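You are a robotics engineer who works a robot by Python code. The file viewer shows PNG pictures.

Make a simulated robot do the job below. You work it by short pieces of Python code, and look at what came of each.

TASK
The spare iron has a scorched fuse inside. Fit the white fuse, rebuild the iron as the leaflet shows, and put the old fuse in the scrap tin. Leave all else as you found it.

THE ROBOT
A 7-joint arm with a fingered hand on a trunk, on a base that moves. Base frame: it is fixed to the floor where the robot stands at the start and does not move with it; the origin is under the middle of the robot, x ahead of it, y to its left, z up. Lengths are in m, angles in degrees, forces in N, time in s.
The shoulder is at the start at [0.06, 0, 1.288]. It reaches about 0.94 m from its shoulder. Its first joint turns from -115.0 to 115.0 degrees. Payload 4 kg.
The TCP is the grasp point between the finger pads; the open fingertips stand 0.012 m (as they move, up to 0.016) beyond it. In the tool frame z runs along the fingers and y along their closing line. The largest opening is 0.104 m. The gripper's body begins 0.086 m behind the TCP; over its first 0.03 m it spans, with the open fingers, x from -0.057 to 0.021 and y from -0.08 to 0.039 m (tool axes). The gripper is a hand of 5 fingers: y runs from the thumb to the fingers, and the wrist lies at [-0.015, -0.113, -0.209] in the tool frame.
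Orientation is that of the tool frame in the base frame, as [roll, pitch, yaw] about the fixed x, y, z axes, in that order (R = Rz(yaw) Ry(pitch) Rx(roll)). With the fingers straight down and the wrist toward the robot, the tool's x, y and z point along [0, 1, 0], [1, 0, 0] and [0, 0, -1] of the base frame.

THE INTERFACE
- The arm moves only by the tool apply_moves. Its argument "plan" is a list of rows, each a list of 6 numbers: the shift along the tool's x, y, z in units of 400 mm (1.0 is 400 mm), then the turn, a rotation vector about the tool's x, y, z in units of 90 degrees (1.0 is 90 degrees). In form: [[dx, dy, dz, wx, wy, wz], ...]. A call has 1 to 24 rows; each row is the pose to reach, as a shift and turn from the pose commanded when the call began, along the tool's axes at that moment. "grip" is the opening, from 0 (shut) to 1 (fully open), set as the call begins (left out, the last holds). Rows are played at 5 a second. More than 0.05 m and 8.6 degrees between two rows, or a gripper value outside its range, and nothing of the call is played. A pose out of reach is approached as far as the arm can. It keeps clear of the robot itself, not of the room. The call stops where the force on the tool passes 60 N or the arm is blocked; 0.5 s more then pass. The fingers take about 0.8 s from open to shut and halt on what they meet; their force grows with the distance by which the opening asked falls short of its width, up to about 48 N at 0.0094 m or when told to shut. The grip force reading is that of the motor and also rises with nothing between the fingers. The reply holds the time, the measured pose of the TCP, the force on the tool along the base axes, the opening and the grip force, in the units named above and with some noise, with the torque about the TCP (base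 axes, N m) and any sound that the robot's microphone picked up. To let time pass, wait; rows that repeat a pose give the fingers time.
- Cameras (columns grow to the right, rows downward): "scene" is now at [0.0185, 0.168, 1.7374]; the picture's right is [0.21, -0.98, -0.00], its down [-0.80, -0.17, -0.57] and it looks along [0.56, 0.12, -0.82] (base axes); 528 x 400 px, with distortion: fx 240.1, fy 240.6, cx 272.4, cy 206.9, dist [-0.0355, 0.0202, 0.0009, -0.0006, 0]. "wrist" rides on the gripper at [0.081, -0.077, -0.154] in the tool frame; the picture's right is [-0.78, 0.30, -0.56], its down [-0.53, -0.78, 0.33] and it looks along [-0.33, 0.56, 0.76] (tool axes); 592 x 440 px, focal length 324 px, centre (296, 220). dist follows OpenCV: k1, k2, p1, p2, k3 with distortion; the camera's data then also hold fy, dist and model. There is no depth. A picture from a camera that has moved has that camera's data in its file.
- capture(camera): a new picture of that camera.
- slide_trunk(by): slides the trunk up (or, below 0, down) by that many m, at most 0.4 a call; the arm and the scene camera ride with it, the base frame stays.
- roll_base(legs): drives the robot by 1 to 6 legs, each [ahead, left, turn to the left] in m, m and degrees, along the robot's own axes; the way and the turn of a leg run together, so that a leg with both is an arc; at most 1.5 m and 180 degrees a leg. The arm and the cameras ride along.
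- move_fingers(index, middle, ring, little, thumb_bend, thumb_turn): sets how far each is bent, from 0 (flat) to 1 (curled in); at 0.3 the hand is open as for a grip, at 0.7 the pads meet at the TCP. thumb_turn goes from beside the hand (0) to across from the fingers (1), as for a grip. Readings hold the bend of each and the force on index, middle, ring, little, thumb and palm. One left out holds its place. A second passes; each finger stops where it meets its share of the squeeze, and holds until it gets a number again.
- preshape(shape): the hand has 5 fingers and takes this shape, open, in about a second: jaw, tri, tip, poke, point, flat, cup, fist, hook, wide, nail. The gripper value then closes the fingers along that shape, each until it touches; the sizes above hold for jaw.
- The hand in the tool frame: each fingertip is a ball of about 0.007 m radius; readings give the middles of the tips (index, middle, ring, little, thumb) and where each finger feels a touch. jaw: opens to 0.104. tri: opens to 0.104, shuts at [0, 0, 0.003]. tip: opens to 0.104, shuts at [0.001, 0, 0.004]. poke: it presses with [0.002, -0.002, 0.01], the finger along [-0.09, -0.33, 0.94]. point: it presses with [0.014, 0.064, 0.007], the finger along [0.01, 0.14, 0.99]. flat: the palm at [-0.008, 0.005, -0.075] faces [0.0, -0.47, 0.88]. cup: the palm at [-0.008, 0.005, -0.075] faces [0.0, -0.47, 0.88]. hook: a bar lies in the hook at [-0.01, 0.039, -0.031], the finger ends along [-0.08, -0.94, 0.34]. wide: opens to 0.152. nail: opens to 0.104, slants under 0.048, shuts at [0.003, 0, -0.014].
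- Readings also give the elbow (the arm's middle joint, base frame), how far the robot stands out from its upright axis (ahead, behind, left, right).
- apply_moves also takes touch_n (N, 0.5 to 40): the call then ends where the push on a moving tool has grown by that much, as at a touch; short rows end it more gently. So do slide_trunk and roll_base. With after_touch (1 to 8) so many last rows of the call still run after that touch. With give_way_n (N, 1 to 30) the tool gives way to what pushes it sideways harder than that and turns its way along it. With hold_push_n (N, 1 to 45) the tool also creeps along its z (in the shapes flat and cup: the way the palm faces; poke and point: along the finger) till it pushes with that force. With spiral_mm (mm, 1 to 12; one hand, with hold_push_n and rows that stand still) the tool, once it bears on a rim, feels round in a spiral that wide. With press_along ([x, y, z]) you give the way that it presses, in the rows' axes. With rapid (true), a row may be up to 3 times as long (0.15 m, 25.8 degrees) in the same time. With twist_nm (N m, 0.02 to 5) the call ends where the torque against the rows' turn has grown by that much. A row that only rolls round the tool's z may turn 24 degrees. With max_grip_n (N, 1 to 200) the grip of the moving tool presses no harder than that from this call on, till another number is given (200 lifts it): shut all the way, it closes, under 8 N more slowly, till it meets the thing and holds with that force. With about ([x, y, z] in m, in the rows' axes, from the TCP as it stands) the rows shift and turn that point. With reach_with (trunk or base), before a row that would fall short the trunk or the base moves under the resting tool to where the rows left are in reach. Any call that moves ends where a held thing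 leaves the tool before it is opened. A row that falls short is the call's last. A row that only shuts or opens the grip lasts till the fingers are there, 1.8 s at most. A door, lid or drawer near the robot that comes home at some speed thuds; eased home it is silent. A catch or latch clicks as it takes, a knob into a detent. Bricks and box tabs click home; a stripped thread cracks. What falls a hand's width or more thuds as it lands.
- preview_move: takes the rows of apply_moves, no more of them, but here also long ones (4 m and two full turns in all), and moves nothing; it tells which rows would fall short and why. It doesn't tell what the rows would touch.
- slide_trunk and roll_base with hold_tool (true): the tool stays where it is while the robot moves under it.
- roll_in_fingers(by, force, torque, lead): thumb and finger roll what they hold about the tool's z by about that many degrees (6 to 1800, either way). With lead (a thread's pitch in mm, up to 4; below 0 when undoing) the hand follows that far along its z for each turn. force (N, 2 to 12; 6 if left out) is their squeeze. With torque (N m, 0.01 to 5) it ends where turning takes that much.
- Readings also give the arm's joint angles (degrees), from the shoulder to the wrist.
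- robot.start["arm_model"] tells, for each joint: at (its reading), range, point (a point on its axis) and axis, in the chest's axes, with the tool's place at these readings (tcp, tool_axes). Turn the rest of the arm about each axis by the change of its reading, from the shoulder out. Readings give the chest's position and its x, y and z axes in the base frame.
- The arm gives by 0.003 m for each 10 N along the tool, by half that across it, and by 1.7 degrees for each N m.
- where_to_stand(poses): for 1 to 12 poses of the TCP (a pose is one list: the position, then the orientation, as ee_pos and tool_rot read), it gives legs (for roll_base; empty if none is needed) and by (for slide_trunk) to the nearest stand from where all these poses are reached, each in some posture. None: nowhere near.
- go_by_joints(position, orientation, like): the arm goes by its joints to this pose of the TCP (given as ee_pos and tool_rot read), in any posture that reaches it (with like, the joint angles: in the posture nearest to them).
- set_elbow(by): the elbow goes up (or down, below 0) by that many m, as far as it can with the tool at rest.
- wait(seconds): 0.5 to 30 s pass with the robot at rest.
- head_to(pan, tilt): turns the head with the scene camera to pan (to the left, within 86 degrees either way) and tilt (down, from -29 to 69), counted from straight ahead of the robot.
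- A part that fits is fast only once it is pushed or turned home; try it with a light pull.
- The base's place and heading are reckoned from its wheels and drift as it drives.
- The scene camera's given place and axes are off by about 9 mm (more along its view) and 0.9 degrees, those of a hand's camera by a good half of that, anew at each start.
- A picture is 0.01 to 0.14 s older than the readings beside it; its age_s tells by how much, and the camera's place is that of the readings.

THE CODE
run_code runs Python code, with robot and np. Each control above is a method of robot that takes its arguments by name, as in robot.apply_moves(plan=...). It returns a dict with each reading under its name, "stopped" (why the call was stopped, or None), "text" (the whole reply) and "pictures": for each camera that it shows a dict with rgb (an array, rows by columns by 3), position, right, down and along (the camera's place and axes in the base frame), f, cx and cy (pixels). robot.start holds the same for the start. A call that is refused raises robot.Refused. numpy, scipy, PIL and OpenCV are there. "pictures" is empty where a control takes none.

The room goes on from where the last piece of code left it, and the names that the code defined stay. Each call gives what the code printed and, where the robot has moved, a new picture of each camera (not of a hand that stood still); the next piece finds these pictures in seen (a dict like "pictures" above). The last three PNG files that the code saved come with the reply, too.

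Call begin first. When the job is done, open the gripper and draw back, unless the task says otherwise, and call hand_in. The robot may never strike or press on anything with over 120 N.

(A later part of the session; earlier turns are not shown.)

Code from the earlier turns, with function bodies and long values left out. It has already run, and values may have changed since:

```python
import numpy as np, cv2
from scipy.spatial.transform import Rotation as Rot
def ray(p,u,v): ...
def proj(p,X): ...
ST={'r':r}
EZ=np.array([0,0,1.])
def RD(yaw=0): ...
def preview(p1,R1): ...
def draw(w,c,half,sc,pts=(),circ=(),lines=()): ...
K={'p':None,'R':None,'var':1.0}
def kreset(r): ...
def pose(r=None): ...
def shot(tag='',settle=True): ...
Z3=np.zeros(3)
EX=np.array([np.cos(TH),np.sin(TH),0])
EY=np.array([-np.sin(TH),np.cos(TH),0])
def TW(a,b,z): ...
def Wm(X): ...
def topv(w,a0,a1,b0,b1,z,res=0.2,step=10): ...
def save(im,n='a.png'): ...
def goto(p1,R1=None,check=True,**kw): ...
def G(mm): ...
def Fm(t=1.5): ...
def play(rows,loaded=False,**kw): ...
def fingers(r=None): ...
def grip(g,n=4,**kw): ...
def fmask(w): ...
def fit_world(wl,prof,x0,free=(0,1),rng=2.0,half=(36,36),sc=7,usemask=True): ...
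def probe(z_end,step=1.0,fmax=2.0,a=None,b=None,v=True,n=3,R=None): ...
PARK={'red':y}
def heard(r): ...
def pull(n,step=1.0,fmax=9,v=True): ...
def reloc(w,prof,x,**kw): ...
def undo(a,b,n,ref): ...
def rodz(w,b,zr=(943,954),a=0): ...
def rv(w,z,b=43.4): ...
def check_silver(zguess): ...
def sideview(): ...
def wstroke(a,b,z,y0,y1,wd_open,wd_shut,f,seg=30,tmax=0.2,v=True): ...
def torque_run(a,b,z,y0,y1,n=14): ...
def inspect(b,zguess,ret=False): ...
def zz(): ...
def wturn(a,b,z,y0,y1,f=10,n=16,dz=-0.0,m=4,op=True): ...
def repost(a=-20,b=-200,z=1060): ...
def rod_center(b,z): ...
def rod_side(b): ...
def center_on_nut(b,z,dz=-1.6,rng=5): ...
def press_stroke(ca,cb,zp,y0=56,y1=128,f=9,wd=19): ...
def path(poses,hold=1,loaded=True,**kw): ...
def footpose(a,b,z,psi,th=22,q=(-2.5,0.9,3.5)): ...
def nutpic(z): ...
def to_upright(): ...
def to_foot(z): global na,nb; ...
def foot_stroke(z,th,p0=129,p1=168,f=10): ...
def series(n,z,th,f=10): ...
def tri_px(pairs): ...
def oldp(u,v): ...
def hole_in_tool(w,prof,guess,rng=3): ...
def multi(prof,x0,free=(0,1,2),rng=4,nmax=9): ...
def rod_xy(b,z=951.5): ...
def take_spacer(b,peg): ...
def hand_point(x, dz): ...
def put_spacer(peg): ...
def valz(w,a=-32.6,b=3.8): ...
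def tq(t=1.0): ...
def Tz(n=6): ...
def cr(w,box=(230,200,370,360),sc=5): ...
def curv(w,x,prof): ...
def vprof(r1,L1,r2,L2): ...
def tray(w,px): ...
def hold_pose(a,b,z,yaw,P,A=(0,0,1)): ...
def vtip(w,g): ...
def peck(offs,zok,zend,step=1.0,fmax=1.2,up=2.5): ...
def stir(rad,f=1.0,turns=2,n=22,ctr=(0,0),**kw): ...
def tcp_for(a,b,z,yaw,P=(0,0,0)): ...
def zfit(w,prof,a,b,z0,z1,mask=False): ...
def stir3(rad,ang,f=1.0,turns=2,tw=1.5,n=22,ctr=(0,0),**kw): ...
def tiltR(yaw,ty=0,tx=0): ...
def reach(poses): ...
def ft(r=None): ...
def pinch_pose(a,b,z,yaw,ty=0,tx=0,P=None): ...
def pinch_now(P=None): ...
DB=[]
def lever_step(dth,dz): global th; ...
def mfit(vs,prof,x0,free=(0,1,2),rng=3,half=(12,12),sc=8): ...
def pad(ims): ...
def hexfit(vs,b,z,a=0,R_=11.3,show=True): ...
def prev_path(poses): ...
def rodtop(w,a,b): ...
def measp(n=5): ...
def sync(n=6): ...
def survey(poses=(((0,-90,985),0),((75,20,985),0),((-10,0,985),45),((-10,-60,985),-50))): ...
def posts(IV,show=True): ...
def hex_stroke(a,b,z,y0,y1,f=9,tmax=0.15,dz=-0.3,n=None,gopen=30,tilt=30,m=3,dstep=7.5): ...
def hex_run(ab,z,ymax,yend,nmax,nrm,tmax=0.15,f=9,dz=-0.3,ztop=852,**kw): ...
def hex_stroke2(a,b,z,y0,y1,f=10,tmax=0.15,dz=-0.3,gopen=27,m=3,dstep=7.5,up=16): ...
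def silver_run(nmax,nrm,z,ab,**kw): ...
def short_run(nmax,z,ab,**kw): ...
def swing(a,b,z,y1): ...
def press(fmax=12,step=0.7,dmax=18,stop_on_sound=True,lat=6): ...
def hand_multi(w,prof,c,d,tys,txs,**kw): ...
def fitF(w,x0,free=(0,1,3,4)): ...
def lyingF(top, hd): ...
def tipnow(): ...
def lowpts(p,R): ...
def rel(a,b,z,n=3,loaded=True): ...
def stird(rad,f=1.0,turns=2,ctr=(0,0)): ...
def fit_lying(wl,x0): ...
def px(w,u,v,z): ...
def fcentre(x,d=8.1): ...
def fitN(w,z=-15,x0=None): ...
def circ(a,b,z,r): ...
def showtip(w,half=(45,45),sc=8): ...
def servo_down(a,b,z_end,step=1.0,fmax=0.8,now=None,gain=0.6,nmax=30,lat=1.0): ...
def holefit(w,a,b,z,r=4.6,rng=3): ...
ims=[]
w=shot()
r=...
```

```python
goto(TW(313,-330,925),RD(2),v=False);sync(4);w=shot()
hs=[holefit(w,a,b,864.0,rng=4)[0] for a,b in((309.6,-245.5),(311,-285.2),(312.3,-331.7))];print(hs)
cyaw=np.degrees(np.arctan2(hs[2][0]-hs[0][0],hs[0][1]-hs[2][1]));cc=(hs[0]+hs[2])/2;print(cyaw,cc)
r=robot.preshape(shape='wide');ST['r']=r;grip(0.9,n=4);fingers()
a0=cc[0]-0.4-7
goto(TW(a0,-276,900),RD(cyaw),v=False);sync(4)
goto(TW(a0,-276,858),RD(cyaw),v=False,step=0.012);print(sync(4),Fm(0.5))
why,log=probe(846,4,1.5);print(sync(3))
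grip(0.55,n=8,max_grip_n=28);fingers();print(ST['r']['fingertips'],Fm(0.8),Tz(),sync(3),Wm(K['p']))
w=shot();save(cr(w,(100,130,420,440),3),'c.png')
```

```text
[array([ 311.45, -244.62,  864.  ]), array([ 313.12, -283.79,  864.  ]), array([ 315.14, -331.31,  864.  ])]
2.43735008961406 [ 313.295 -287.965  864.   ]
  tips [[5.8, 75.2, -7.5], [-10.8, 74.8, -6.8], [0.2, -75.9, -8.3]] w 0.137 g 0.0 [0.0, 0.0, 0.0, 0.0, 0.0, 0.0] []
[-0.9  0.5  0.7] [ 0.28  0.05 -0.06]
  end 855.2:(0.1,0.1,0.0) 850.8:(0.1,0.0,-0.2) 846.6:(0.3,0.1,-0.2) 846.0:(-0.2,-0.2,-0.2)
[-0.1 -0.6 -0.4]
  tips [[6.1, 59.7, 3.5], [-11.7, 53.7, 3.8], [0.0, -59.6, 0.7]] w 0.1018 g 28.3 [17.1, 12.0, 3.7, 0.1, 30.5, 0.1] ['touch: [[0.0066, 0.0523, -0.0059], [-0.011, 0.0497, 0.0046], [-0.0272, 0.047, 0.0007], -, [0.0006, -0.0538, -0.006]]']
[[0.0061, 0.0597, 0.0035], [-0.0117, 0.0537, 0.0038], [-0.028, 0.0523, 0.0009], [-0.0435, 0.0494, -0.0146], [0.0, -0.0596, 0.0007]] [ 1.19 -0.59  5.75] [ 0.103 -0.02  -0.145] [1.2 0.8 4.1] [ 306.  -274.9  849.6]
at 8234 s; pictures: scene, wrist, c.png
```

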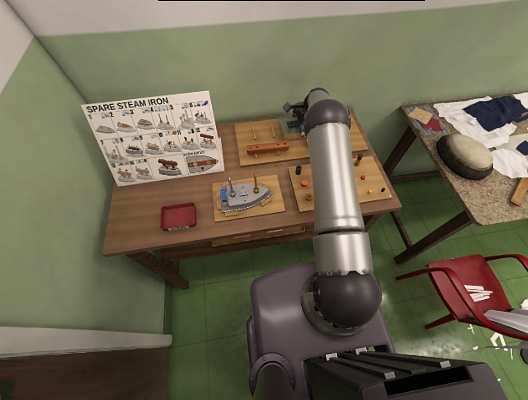

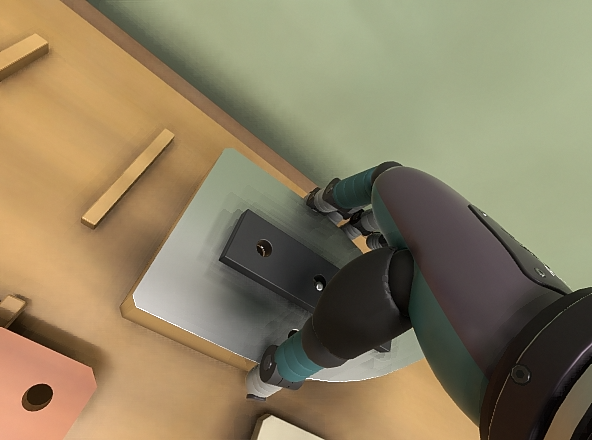

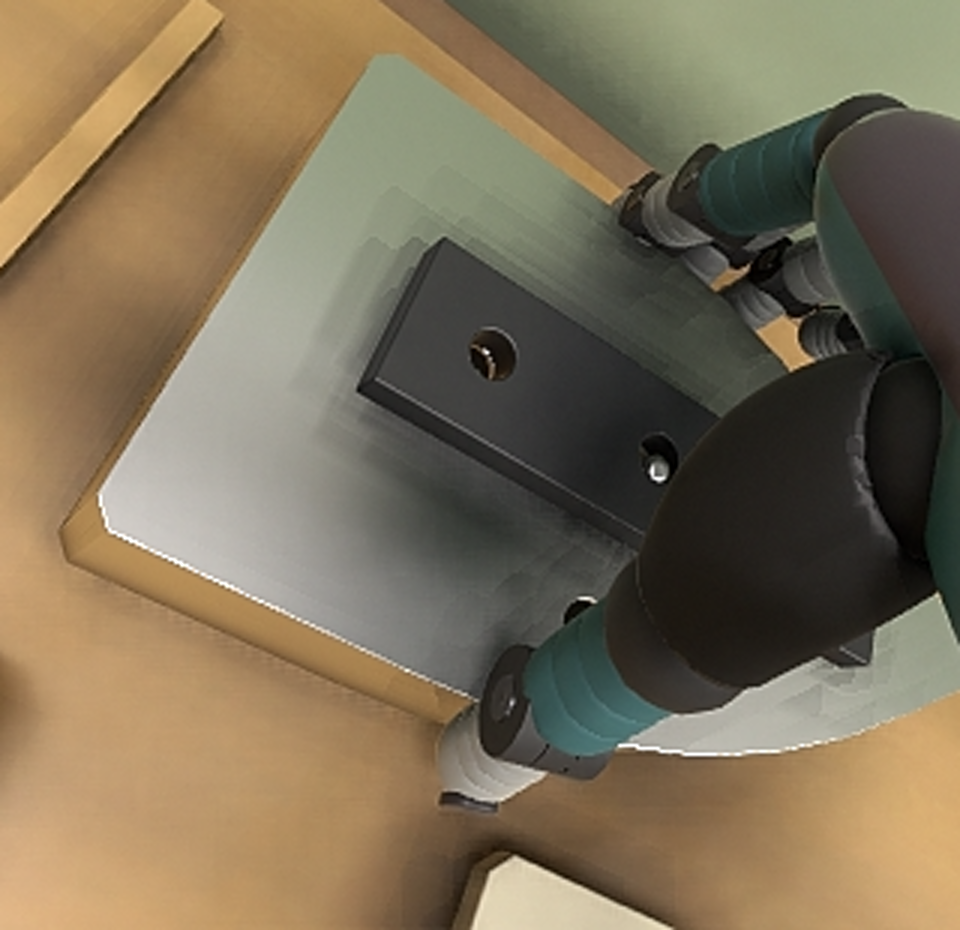

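```python
for i in range(6):
    rel(0,0,1.5);F=Fm(0.6);sync(2);r=ST['r'];print(Wm(K['p']),F,Tz(),[None if t is None else round(t[2]*1000,1) for t in r['touch']],r['finger forces'][:5])
    if F[2]<-2.3: break
F=Fm(3);sync(2);r=ST['r'];print(Wm(K['p']),F,Tz(),[None if t is None else round(t[2]*1000,1) for t in r['touch']],r['finger forces'][:5])
w=shot();save(cr(w,(100,130,420,440),3),'c.png')
```

```text
[ 305.7 -275.1  850.2] [ 1.93 -0.69  4.54] [ 0.093  0.048 -0.007] [-4.4, 4.6, 1.2, None, -4.8] [14.6, 12.1, 3.4, 0.1, 28.1]
[ 305.3 -275.7  850.3] [ 2.05 -0.61  3.54] [0.037 0.082 0.015] [-3.8, 4.8, 1.4, None, -4.8] [9.2, 13.3, 3.5, 0.1, 25.9]
[ 305.7 -275.7  850.4] [-0.25 -0.67  2.09] [0.02 0.09 0.03] [-4.1, 5.2, 0.6, None, -3.8] [8.7, 13.3, 3.5, 0.0, 25.4]
[ 304.9 -274.8  852. ] [-0.79 -0.4   0.4 ] [0.06 0.16 0.05] [-4.3, 4.7, 1.5, None, -2.5] [7.9, 13.0, 3.5, 0.1, 25.0]
[ 305.6 -275.4  853.3] [-1.02 -0.51  1.06] [0.085 0.22  0.055] [-3.9, 4.7, 1.6, None, -1.2] [7.6, 12.5, 3.1, 0.1, 25.1]
[ 305.5 -275.1  854.4] [-0.65 -0.72  0.13] [0.052 0.18  0.055] [-3.9, 5.2, 1.2, None, 0.2] [7.2, 12.2, 2.9, 0.0, 24.3]
[ 305.5 -275.1  854.4] [-0.57 -0.93  0.45] [0.032 0.21  0.062] [-2.3, 5.0, 2.3, None, 0.3] [7.6, 12.4, 3.0, 0.1, 24.9]
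at 8275 s; pictures: scene, wrist, c.png
```

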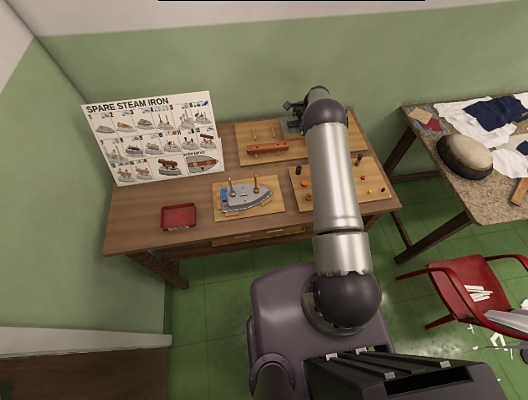

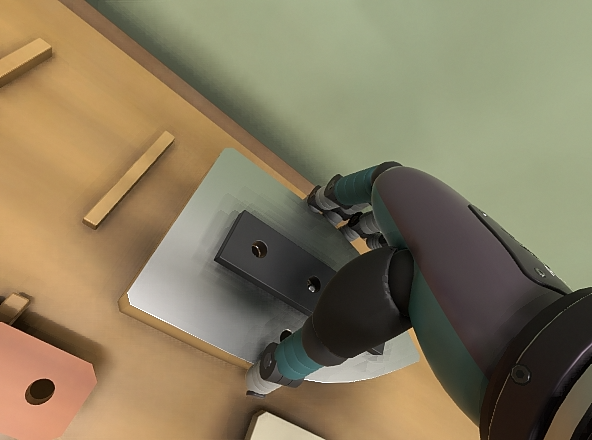

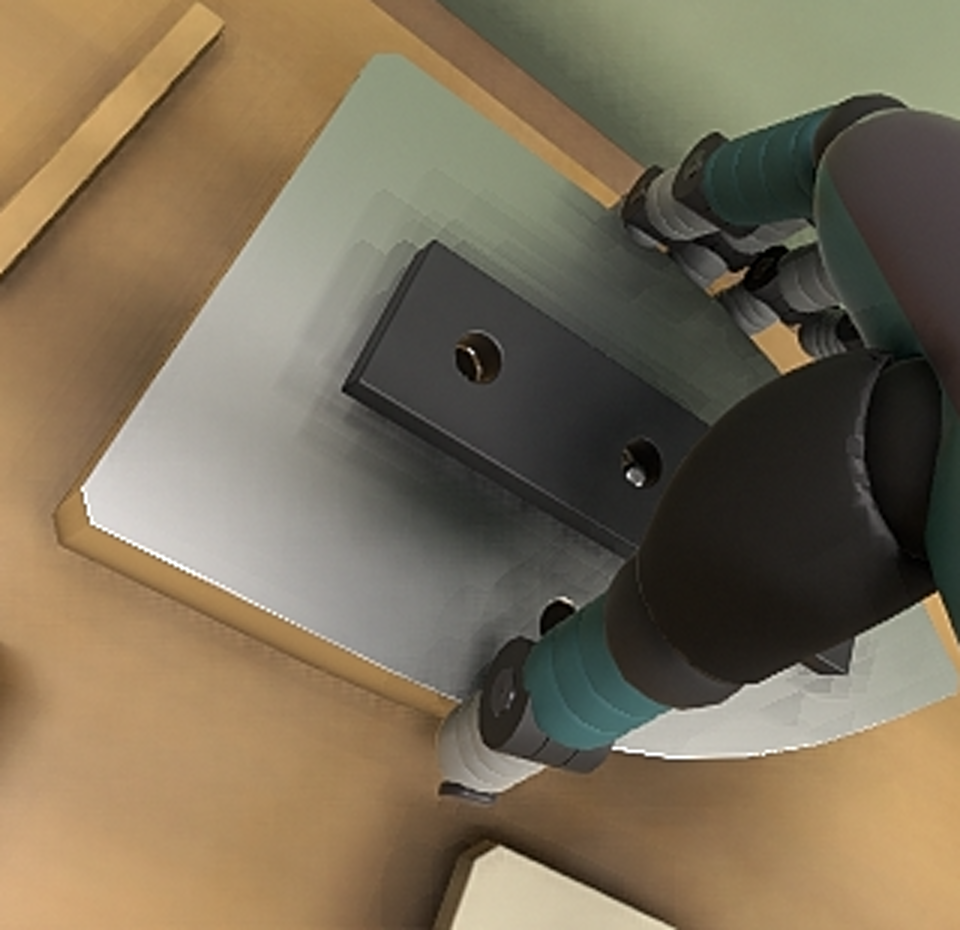

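```python
def toolpt(w,u,v,x):
    o,d=ray(w,u,v);o=w['tR'].T@(o-w['tp'])*1000;d=w['tR'].T@d
    return (o+d*(x-o[0])/d[0]).round(1)
ims=[cr(w,(235,315,335,415),8),cr(w,(295,160,395,260),8)]
save(np.hstack(ims),'a.png')
for i in range(3):
    rel(0,0,-1.5);F=Fm(0.5);sync(2);print(Wm(K['p']),F,Tz())
print(ST['r']['fingertips'],ST['r']['bend'])
tp=lambda P:proj(w,w['tp']+w['tR']@np.array(P)/1000)
print((tp([0,-59.6,0.7])-[235,315])*8,(tp([6,59.7,3.5])-[295,160])*8)
```

```text
[ 305.5 -274.   854.7] [ 0.36 -0.85  3.17] [0.085 0.303 0.053]
[ 305.3 -274.1  853.9] [ 0.56 -0.28  4.87] [0.105 0.352 0.025]
[ 306.5 -274.2  853.3] [ 0.39 -1.    6.24] [0.12  0.443 0.065]
[[0.0054, 0.0566, 0.0032], [-0.0119, 0.0528, 0.0049], [-0.0279, 0.0511, 0.0025], [-0.0435, 0.0494, -0.0146], [-0.0005, -0.0603, 0.0011]] [0.32, 0.34, 0.36, 0.4, 0.3, 0.98]
[213.7089 510.6538] [136.6843 325.7095]
at 8290 s; pictures: scene, wrist, a.png
```

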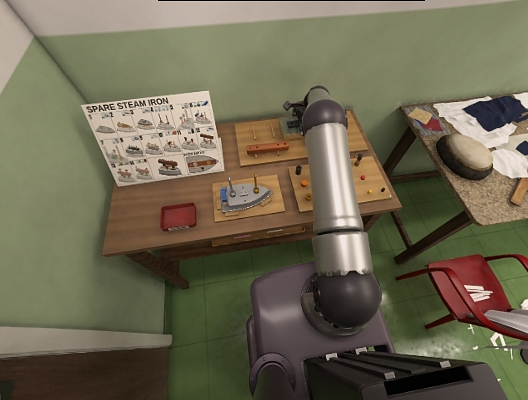

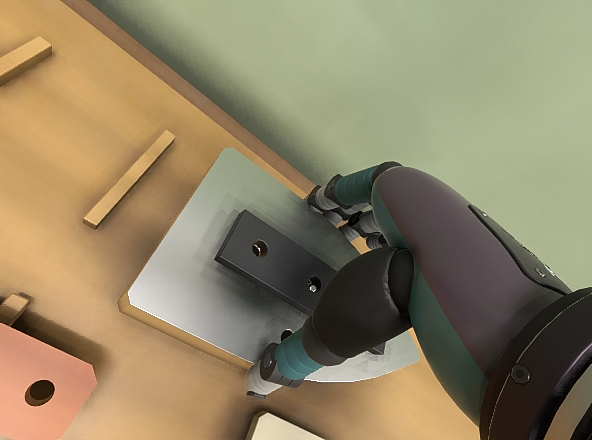

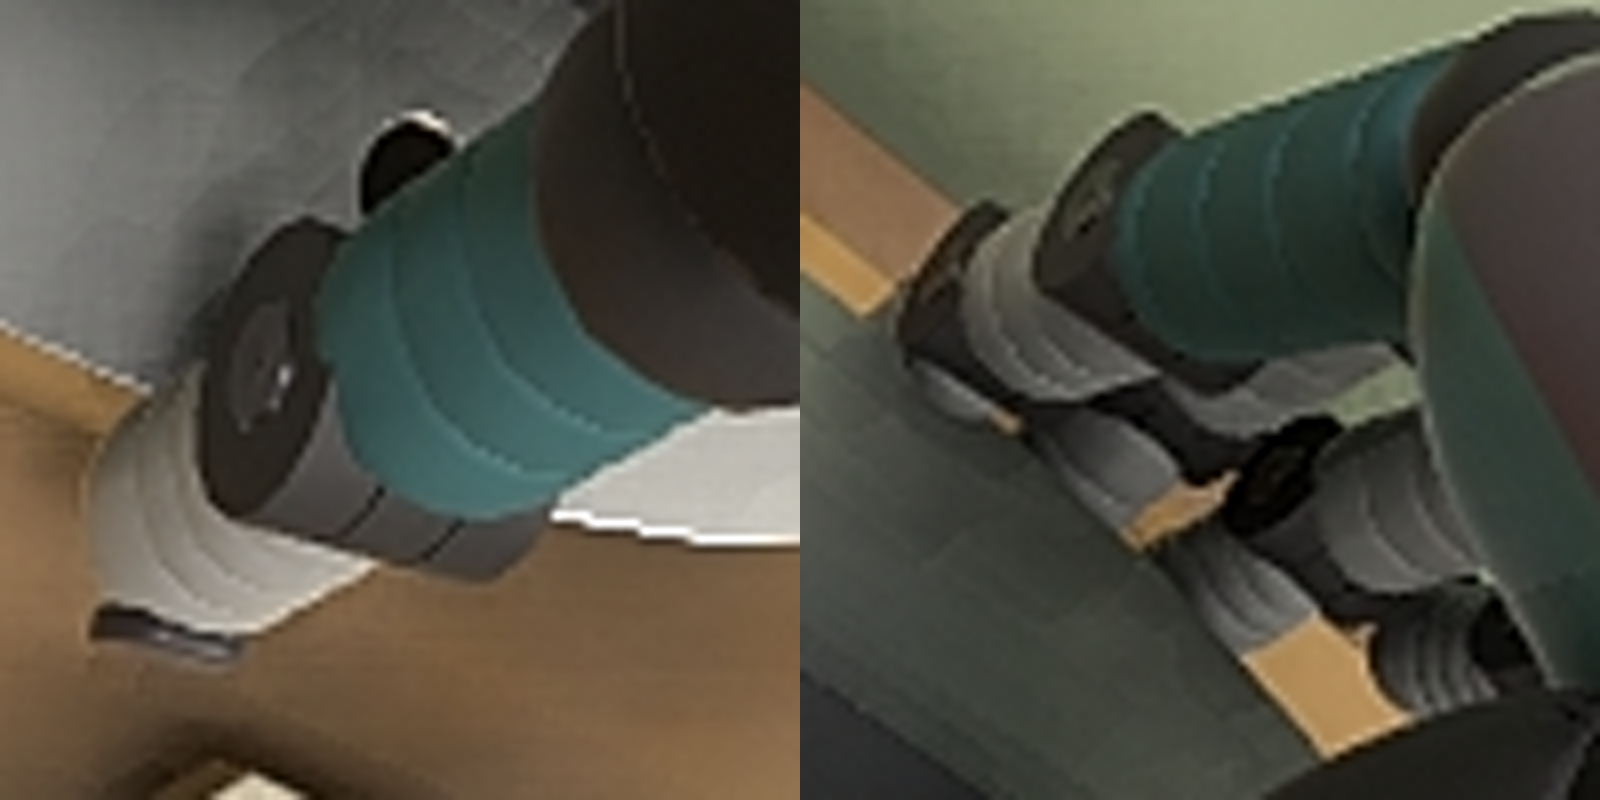

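```python
grip(0.9,n=5);fingers();rel(0,0,3);print(sync(4),Wm(K['p']),Fm(0.5))
for x_ in(8,9,10): print('thumb IP',toolpt(w,267.6,360.8,x_))
for x_ in(12,14,16): print('DIP',toolpt(w,312,195.1,x_),'PIP',toolpt(w,330.8,183.9,x_+1))
# at other openings, from older pictures
print(w['r']['fingertips'])
```

```text
tips [[6.0, 75.3, -8.2], [-11.2, 75.3, -6.3], [0.3, -75.9, -8.5]] w 0.1363 g 0.1 [0.1, 0.1, 0.0, 0.0, 0.0, 0.1] []
[ 0.2 -0.6 -1.8] [ 306.7 -274.8  854.4] [-0.08  0.28 -0.36]
thumb IP [  8.  -53.6 -14.4]
thumb IP [  9.  -54.  -16.3]
thumb IP [ 10.  -54.3 -18.2]
DIP [12.  55.6 -5.9] PIP [ 13.   52.5 -28.2]
DIP [ 14.   51.9 -10.2] PIP [ 15.   48.8 -31.9]
DIP [ 16.   48.1 -14.4] PIP [ 17.   45.  -35.6]
[[0.0054, 0.0566, 0.0032], [-0.0119, 0.0528, 0.0049], [-0.0285, 0.0509, 0.0016], [-0.0435, 0.0494, -0.0146], [0.0001, -0.059, 0.0009]]
at 8297 s; pictures: scene, wrist
```

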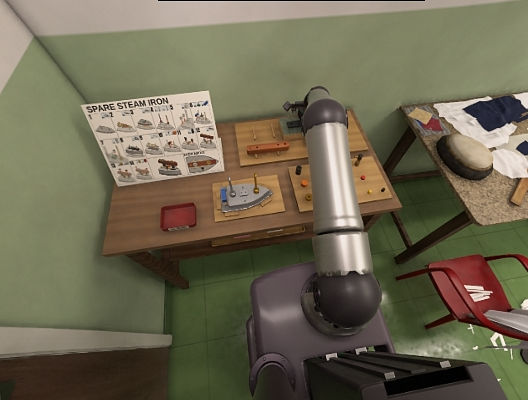

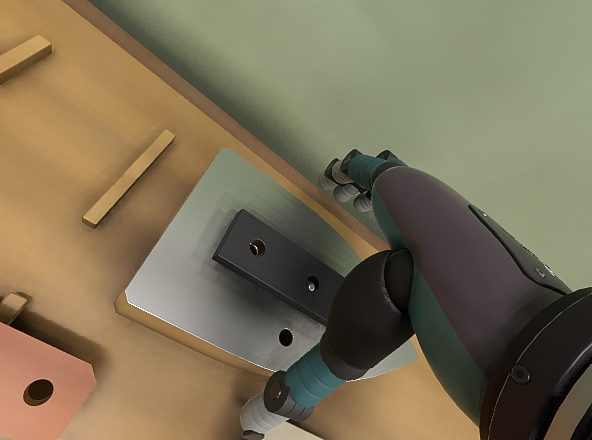

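```python
goto(TW(305,-275,920),None,v=False,step=0.02)
r=robot.preshape(shape='jaw');ST['r']=r;grip(G(86),n=3)
goto(TW(200,-330,1000),RD(0),v=False);sync(4);wA=shot()
r=robot.roll_base(legs=[[0.06,-0.04,0]],hold_tool=True);kreset(r);ST['r']=r;print(r['stopped'],r['robot x, y, heading'],r['joint angles'],Wm(K['p']))
goto(TW(200,-330,1000),RD(0),v=False);sync(4);wB=shot()
save(np.vstack([topv(v,130,400,-500,-150,829.9,res=0.5,step=50) for v in (wA,wB)]),'a.png')
for v in(wA,wB): print([holefit(v,a,b,829.9,rng=4)[0] for a,b in((209.7,-325),(210,-365))])
```

```text
None [0.2485, 0.1765, -14.7] [9.4, 36.5, -9.7, 91.2, 46.1, 22.4, -55.0] [ 199.2 -329.3  999. ]
[array([ 209.02, -325.53,  829.9 ]), array([ 209.48, -365.42,  829.9 ])]
[array([ 210.57, -324.77,  829.9 ]), array([ 211.1 , -364.55,  829.9 ])]
at 8310 s; pictures: scene, wrist, a.png
```

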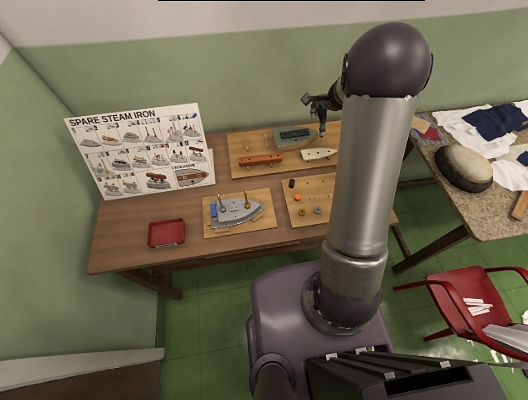

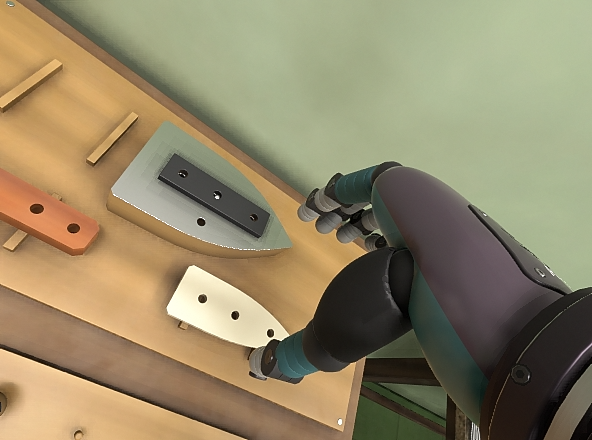

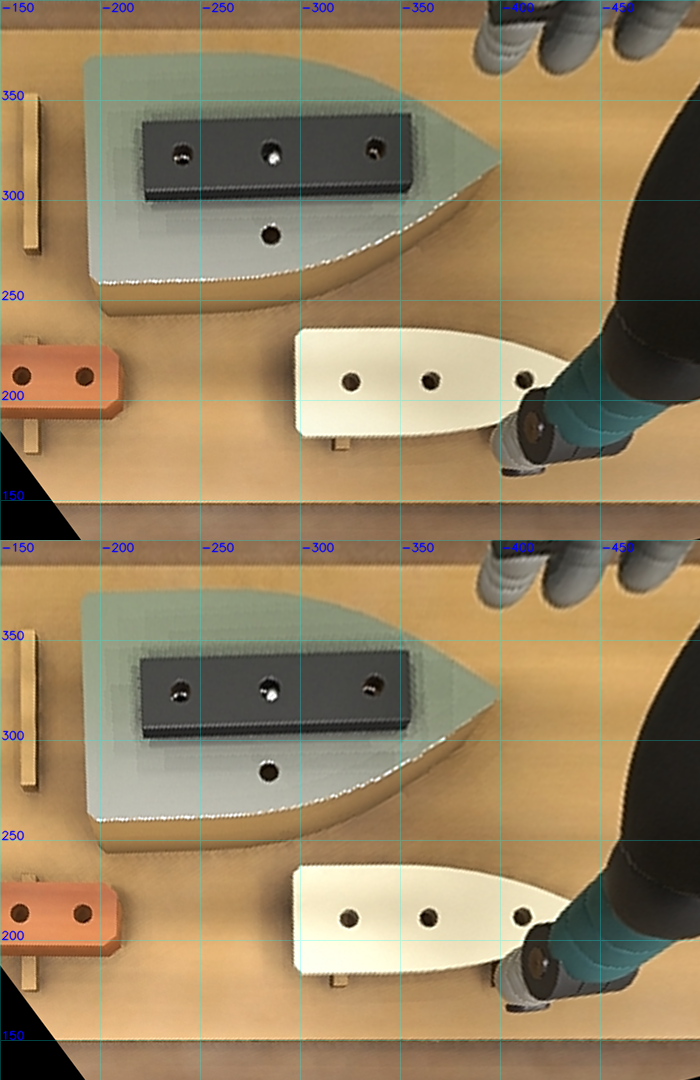

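```python
def cover_pose(w,c0,z=864.0,rng=4):
    hs=[holefit(w,c0[0]+da,c0[1]+db,z,rng=rng) for da,db in((0,43.3),(0,-43.3))]
    h=[q[0] for q in hs];return (h[0]+h[1])/2,np.degrees(np.arctan2(h[1][0]-h[0][0],h[0][1]-h[1][1])),h[0][1]-h[1][1],np.hstack([q[1] for q in hs])
goto(TW(310,-335,930),RD(2),v=False);sync(4);w=shot()
cc,cyaw,L_,im=cover_pose(w,(306.5,-287.5));print(cc,cyaw,L_);save(im,'a.png')
PJ=np.array([0,0,3.7])
def cgrip_pose(cc,cyaw,z,tx=12,db=10):
    t=np.radians(cyaw);da=17.8
    return pinch_pose(cc[0]+da*np.cos(t)-db*np.sin(t),cc[1]+da*np.sin(t)+db*np.cos(t),z,cyaw,0,tx,P=PJ)
grip(G(76),n=3)
goto(*cgrip_pose(cc,cyaw,885),v=False);sync(4)
goto(*cgrip_pose(cc,cyaw,861),v=False,step=0.01);print(sync(4),pinch_now(PJ),Fm(0.5))
why,log=probe(Wm(K['p'])[2]-10,1.0,0.8);sync(3);print(pinch_now(PJ));fingers()
w=shot();save(cr(w,(100,130,420,440),3),'c.png')
```

```text
[ 304.28  -285.065  864.   ] 1.7735833741318683 86.54999999999998
[-1.  -0.6 -0.8] [ 320.3 -275.3  859.9] [0.21 0.13 0.14]
  force 862.5:(0.1,0.2,-0.1) 861.8:(-0.2,-0.2,0.2) 860.9:(0.3,0.2,0.0) 860.2:(0.1,0.1,0.1) 859.3:(-0.4,-0.1,0.2) 858.6:(-0.1,-0.3,-0.4) 857.4:(-0.1,-0.1,-0.0) 856.4:(0.2,-0.3,-0.0) 855.5:(0.0,-0.1,0.3) 854.6:(0.7,0.1,2.5)
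[ 320.2 -275.3  851.4]
  tips [[6.4, 46.5, 3.8], [-10.6, 44.5, 4.0], [-0.5, -46.0, 2.8]] w 0.0769 g 0.1 [0.0, 0.0, 0.0, 0.0, 1.9, 0.1] ['touch: [-, -, -, -, [0.0001, -0.0442, 0.0104]]']
at 8340 s; pictures: scene, wrist, a.png, c.png
```

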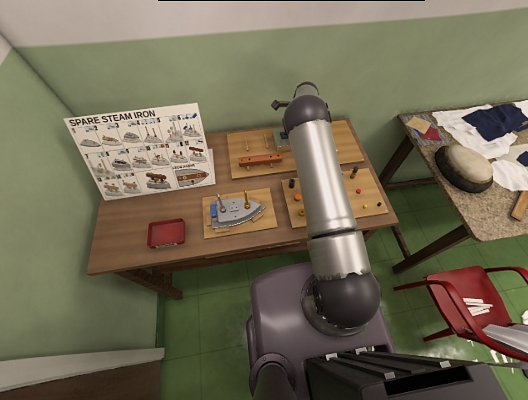

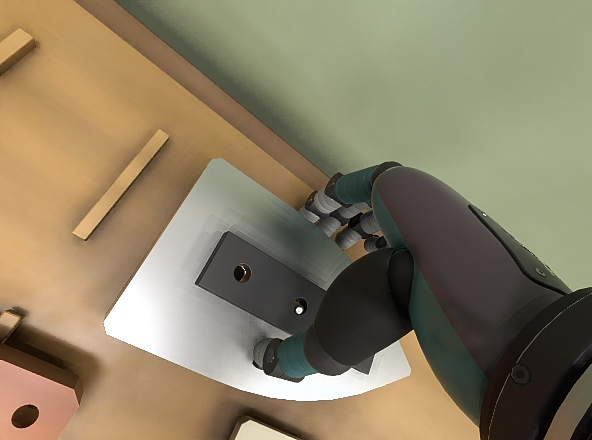

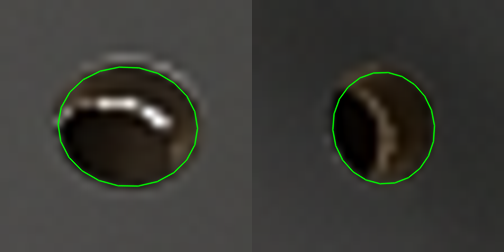

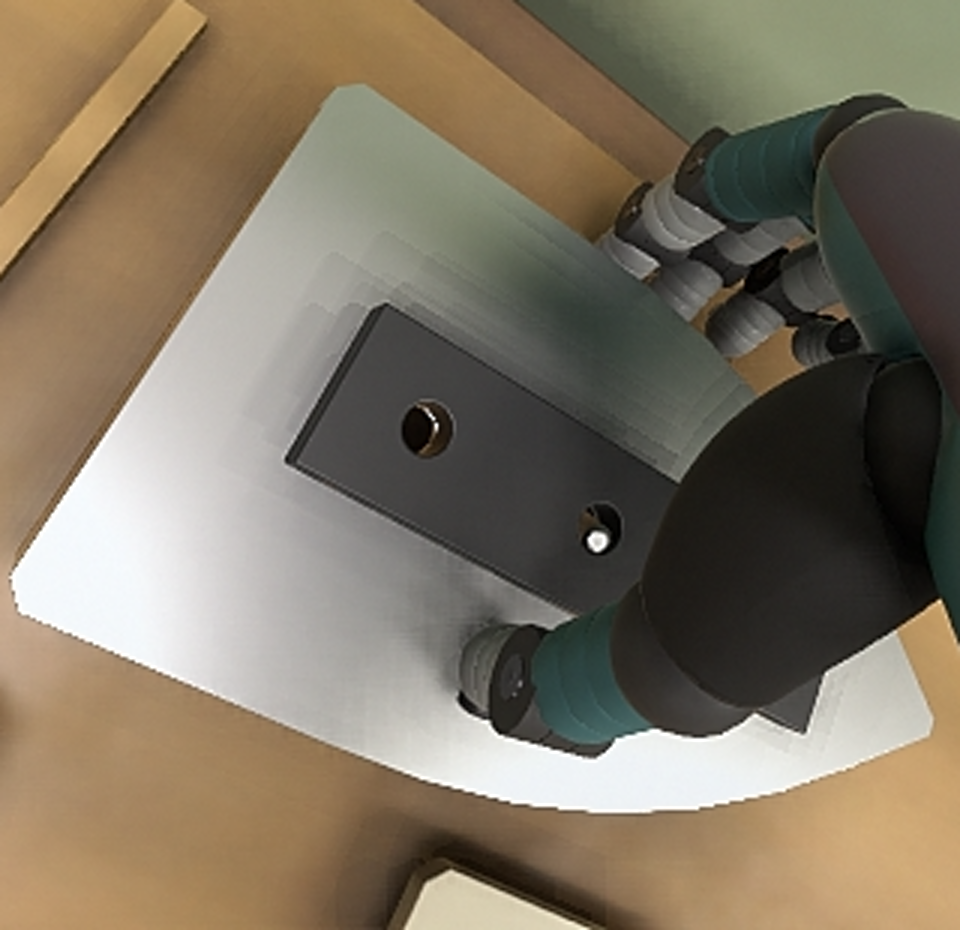

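```python
rel(0.8,0,0.8)
grip(G(48),n=8,max_grip_n=20);fingers();print(Fm(0.8),Tz(),sync(3),pinch_now(PJ))
def tstat(t=0.6):
    F=Fm(t);sync(2);r=ST['r'];print(pinch_now(PJ),F,Tz(),[None if t is None else tuple(np.round(np.array(t[1:])*1000,1).tolist()) for t in r.get('touch',[])],r['finger forces'],heard(r) or '');return F
for i in range(6):
    rel(0,0,1.5);F=tstat()
    if F[2]<-2.4: break
tstat(3)
w=shot();save(cr(w,(100,130,420,440),3),'c.png')
```

```text
tips [[6.0, 39.4, 3.5], [-11.3, 37.4, 3.6], [0.4, -39.9, 3.1]] w 0.0643 g 20.1 [9.0, 5.6, 2.4, 0.1, 22.9, 0.0] ['touch: [[0.0049, 0.0353, 0.005], [-0.01, 0.0326, 0.0053], [-0.0257, 0.0291, 0.0008], -, [-0.0002, -0.0384, 0.0049]]']
[-0.63  0.04  5.05] [ 0.047  0.167 -0.007] [ 0.9  0.6 -0.1] [ 321.9 -274.8  852. ]
[ 322.  -274.9  852.4] [-0.49  0.41  2.12] [ 0.007  0.083 -0.05 ] [(34.3, 4.2), (34.2, 4.8), (29.9, 1.3), None, (-37.3, 4.0)] [9.4, 5.9, 3.0, 0.0, 23.4, 0.0] 
[ 321.9 -274.9  852.2] [ 0.18  0.12 -2.39] [-0.007 -0.04   0.013] [(35.8, 5.1), (33.0, 5.4), (30.5, 0.7), None, (-36.6, 3.5)] [9.5, 6.5, 3.5, 0.0, 21.6, 0.1] 
[ 321.5 -275.3  854.7] [ 0.26 -0.05 -2.7 ] [-0.003 -0.06   0.   ] [(35.4, 4.5), (34.2, 5.3), (29.8, 1.5), None, (-37.1, 3.3)] [9.9, 6.3, 2.8, 0.0, 21.6, 0.1] 
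[ 321.5 -275.3  854.7] [-0.04 -0.02 -2.6 ] [ 0.003 -0.045  0.003] [(35.3, 4.8), (34.2, 5.2), (30.2, 1.0), None, (-35.6, 1.6)] [9.8, 6.2, 2.5, 0.0, 21.5, 0.0]
at 8372 s; pictures: scene, wrist, c.png
```

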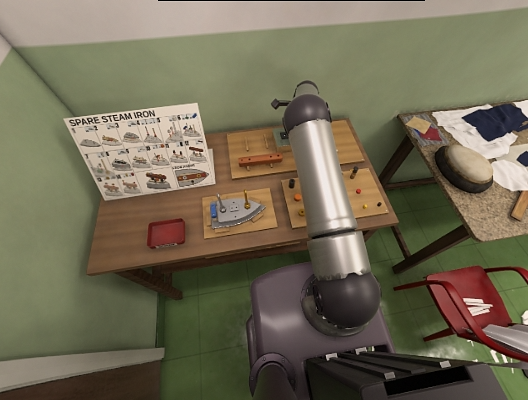

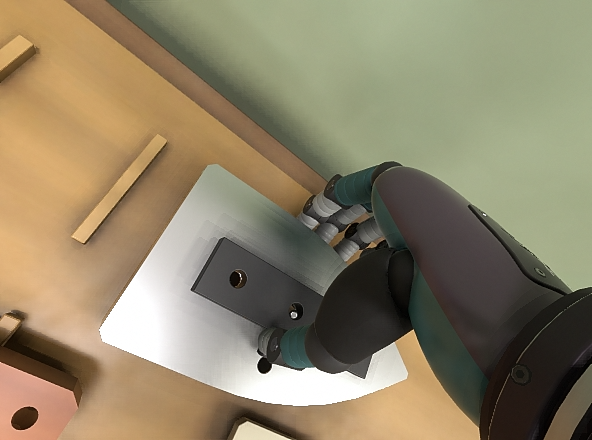

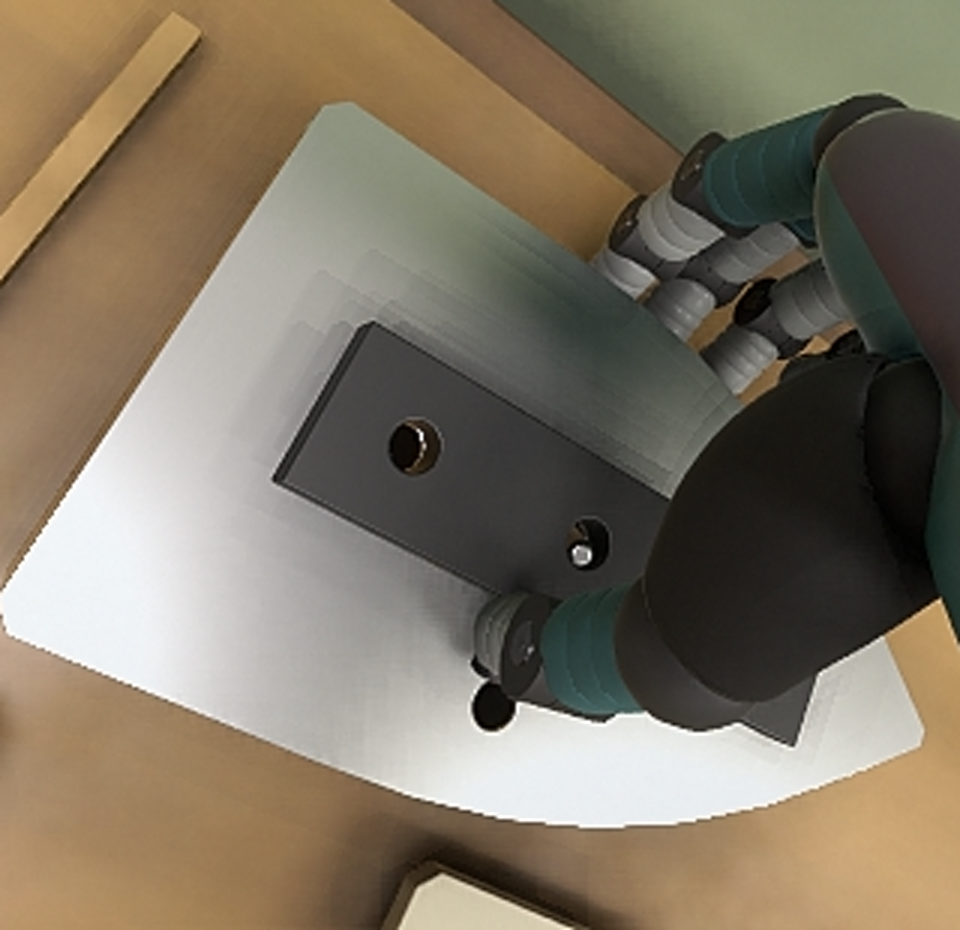

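```python
p0,R0=pose()
play([(R0.T@(-EX*0.001*i),Z3) for i in range(1,17)]+[(R0.T@(-EX*0.016),Z3)]*2,loaded=True);tstat()
w1=shot()
p0,R0=pose()
play([(R0.T@(EZ*0.0007*i),Z3) for i in range(1,15)]+[(R0.T@(EZ*0.0098),Z3)]*2,loaded=True);print(heard(ST['r']));tstat()
w2=shot()
save(np.hstack([cr(v,(180,220,380,400),3) for v in(w1,w2)]),'a.png')
p0,R0=pose()
play([(R0.T@(EZ*0.005*i),Z3) for i in range(1,13)]+[(R0.T@(EZ*0.06),Z3)]*2,loaded=True);tstat()
```

```text
[ 305.4 -275.6  855.5] [ 0.02  0.11 -2.69] [-0.005 -0.045 -0.002] [(35.4, 5.3), (33.9, 5.0), (29.8, 1.2), None, (-36.7, 3.2)] [9.9, 5.8, 2.7, 0.0, 21.4, 0.0] 
[]
[ 305.6 -275.5  865.7] [-0.11 -0.12 -2.8 ] [-0.015 -0.05   0.005] [(36.1, 5.0), (34.3, 4.8), (30.1, 1.1), None, (-37.3, 3.2)] [9.9, 5.6, 3.0, 0.1, 21.0, 0.1] 
[ 305.3 -274.9  924.2] [-0.08  0.08 -2.77] [-0.008 -0.055  0.002] [(34.7, 5.0), (34.7, 5.3), (30.4, 1.0), None, (-36.8, 2.0)] [9.0, 6.3, 2.9, 0.1, 20.9, 0.1]
at 8397 s; pictures: scene, wrist, a.png
```

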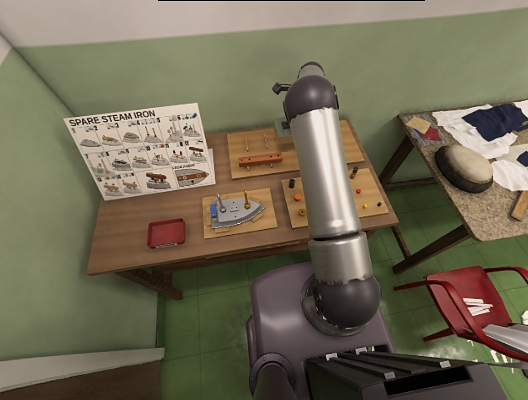

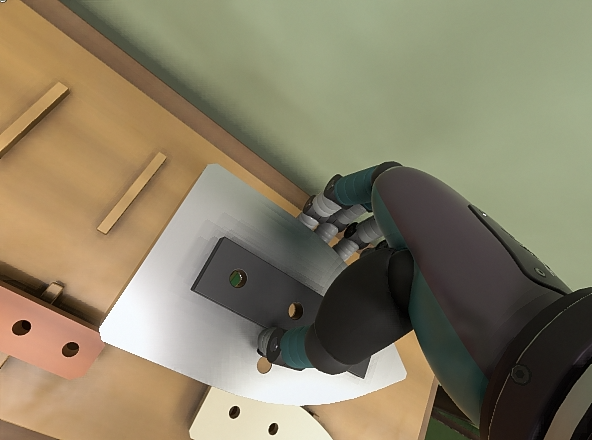

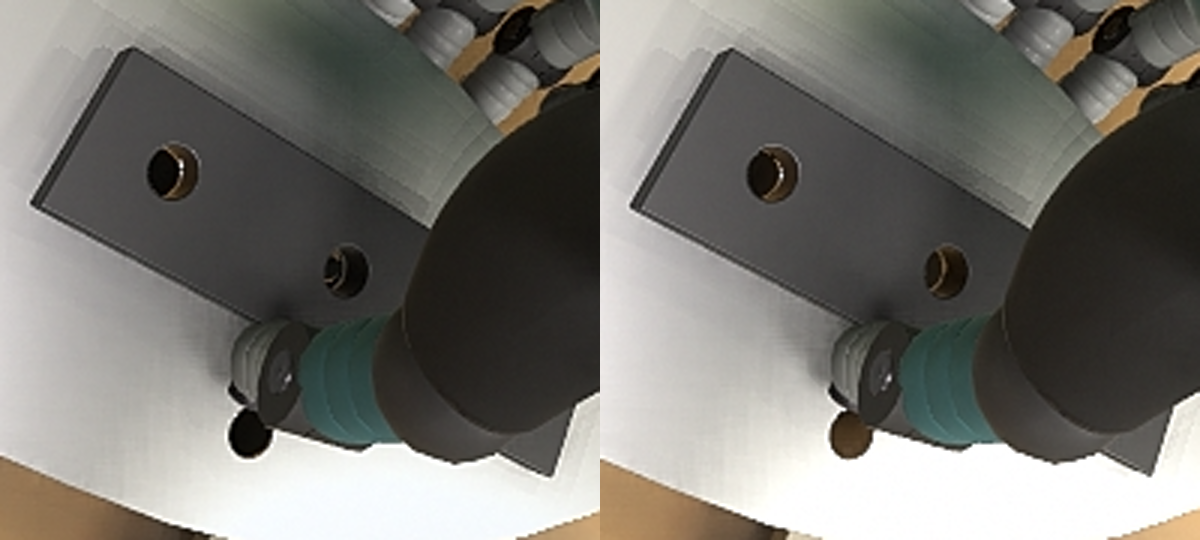

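```python
print(preview(K['p']+(EX*15-EY*167-EZ*70)/1000,K['R'])[:60])
goto(K['p']+(EX*15-EY*167)/1000,None,v=False,step=0.012);tstat()
w=shot()
goto(K['p']-EZ*0.04,None,v=False,step=0.01);tstat()
w=shot();save(topv(w,240,380,-400,-220,820,res=0.25,step=10),'a.png')
```

```text
every row is in reach
fingertips at the last pose, as now be
[ 319.5 -442.4  924.6] [-0.21 -0.2  -2.78] [-0.008 -0.048 -0.003] [(35.2, 4.9), (34.2, 4.9), (30.4, 1.5), None, (-37.3, 1.7)] [9.2, 6.2, 3.1, 0.1, 21.0, 0.1] 
[ 319.8 -442.6  885.2] [-0.03  0.45 -2.86] [ 0.005 -0.032 -0.008] [(35.1, 5.6), (34.0, 5.5), (30.6, 1.0), None, (-37.7, 2.1)] [9.0, 6.1, 3.1, 0.1, 21.0, 0.1]
at 8413 s; pictures: scene, wrist, a.png
```

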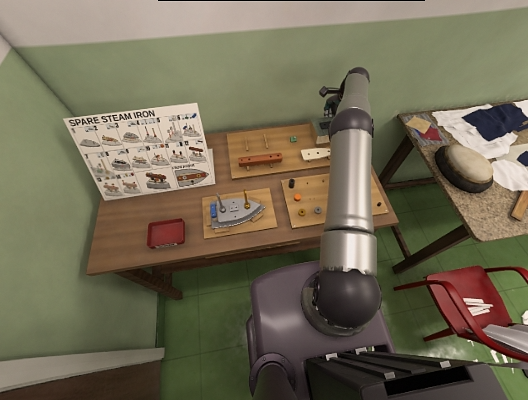

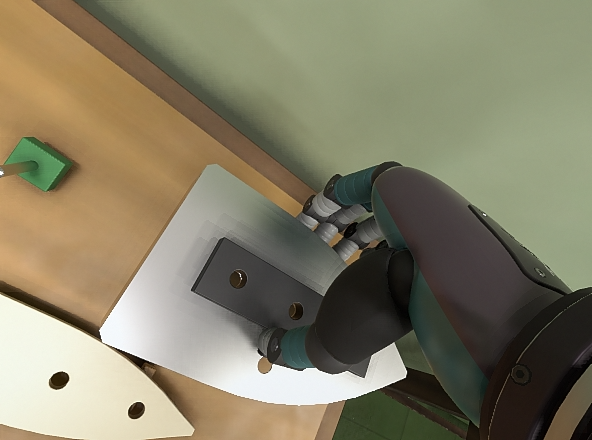

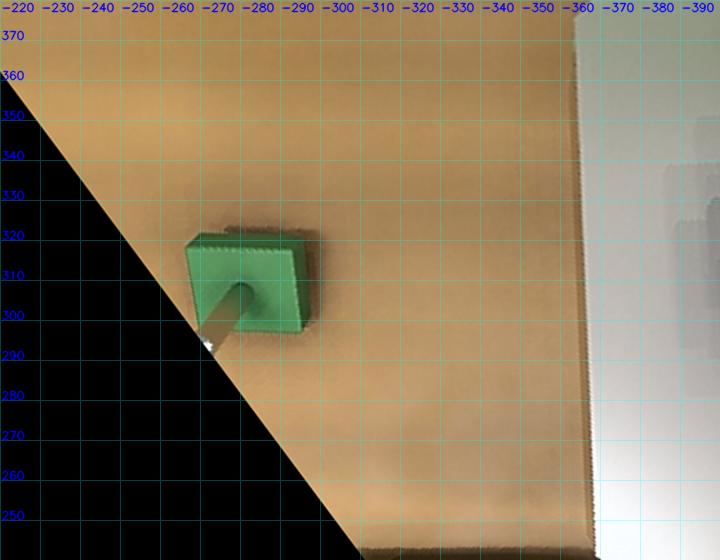

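```python
goto(K['p']+(EX*4-EZ*27)/1000,None,v=False,step=0.008);tstat()
for i in range(8):
    rel(0,0,-1.5);F=tstat(0.5)
    if F[2]>-0.3: break
PARK['cover']=(pinch_now(PJ),cyaw)
grip(G(80),n=5);rel(0,0,4,loaded=False);goto(K['p']+EZ*0.06,None,v=False,step=0.02)
r=robot.preshape(shape='tri');ST['r']=r;grip(G(44),n=3)
goto(TW(310,-350,940),RD(10),v=False);sync(4);TV=[shot()]
goto(*pinch_pose(340,-285,900,90,-25),v=False);sync(4);TV.append(shot())
save(np.hstack([draw(v,proj(v,TW(300,-283,835)),(60,60),5) for v in TV]),'a.png')
```

```text
[ 323.7 -441.1  857.9] [-0.1   0.1  -2.69] [ 0.008 -0.048 -0.02 ] [(35.5, 4.6), (33.7, 4.9), (30.4, 1.4), None, (-36.3, 2.2)] [9.4, 5.7, 3.3, 0.1, 21.0, 0.0] 
[ 323.5 -441.4  856.9] [-0.37  0.05 -2.25] [ 0.007 -0.052  0.005] [(34.9, 5.5), (34.0, 5.5), (29.8, 1.4), None, (-35.8, 2.1)] [9.4, 5.7, 3.3, 0.0, 21.0, 0.0] 
[ 323.7 -441.9  854.6] [ 0.35 -0.08 -2.99] [-0.018 -0.037 -0.005] [(34.7, 5.1), (34.0, 5.7), (29.6, 0.7), None, (-35.8, 2.2)] [9.3, 5.8, 3.3, 0.1, 21.0, 0.0] 
[ 324.4 -441.9  853.9] [ 0.16 -0.57 -2.62] [-0.003 -0.047  0.005] [(35.4, 4.7), (33.7, 5.2), (30.7, 0.9), None, (-36.2, 1.7)] [9.2, 5.9, 2.8, 0.0, 20.5, 0.0] 
[ 324.8 -441.7  853.2] [ 0.3   0.11 -0.78] [-0.035 -0.113  0.013] [(34.8, 5.3), (33.8, 5.6), (30.1, 0.8), None, (-37.1, 1.9)] [9.5, 6.5, 2.8, 0.0, 21.1, 0.0] 
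[ 324.4 -442.   853. ] [0.04 0.49 1.84] [-0.05  -0.093  0.092] [(35.2, 4.5), (34.6, 3.8), (30.3, 0.8), None, (-37.0, 3.7)] [9.1, 6.5, 2.9, 0.1, 22.6, 0.0]
at 8463 s; pictures: scene, wrist, a.png
```

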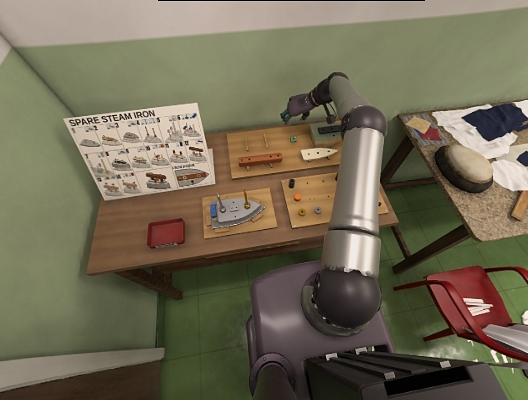

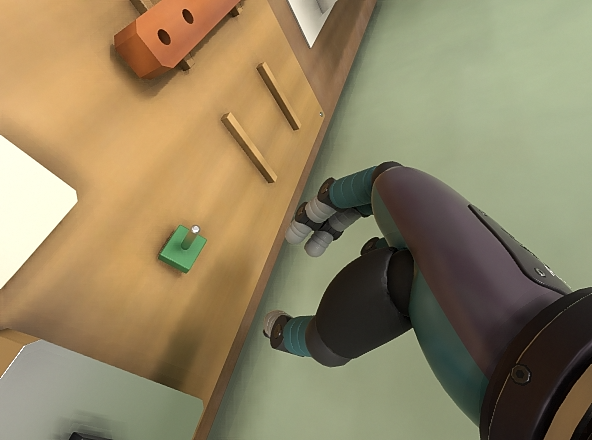

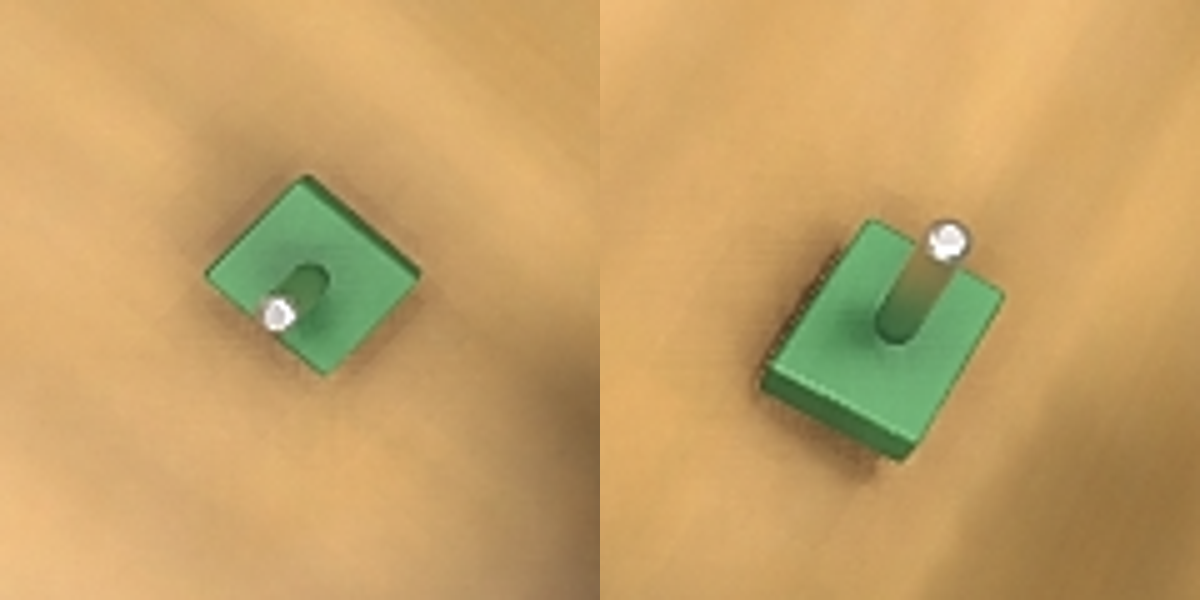

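```python
from scipy.optimize import least_squares
def uncrop(v,X,half,sc,pts):
    c=np.round(proj(v,X));return (np.array(pts,float)+.5)/sc+c-np.array(half)
obs=[uncrop(TV[0],TW(300,-283,835),(60,60),5,[(305,178),(420,274),(326,376),(204,273),(278,315)]),
     uncrop(TV[1],TW(300,-283,835),(60,60),5,[(406,295),(313,443),(171,363),(272,218),(347,241),(303,462),(161,386)])]
def th_pts(x):
    a,b,z,yw,tl,rl,W,L,Hs,T=x
    R=Rot.from_euler('ZYX',[yw,tl,rl],degrees=True).as_matrix()
    P=np.array([[W/2,L/2,0],[W/2,-L/2,0],[-W/2,-L/2,0],[-W/2,L/2,0],[0,0,Hs],[W/2,-L/2,-T],[-W/2,-L/2,-T]])
    Q=P@R.T+[a,b,z];return np.array([TW(*q) for q in Q]),Q
def res(x):
    Xs,Q=th_pts(x);return np.concatenate([(proj(v,Xs[:len(o)])-o).ravel() for v,o in zip(TV,obs)]+[[0.5*(Q[6][2]-812.6),0.3*x[5]]])
o=least_squares(res,[303,-283,828,0,-35,0,24,28,33,11]);XT=o.x;print(XT.round(1),np.abs(o.fun).max(),th_pts(XT)[1].round(1))
```

```text
[ 307.1 -282.3  825.5   -2.7  -31.2    0.9   21.6   25.3   33.1    9.1] 1.0773659096673782 [[ 316.9 -270.1  831.3]
 [ 315.9 -295.4  830.9]
 [ 297.4 -294.5  819.7]
 [ 298.4 -269.2  820. ]
 [ 290.  -282.   853.8]
 [ 320.6 -295.4  823.2]
 [ 302.1 -294.6  812. ]]
at 8463 s; pictures: none, as the robot has not moved
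```

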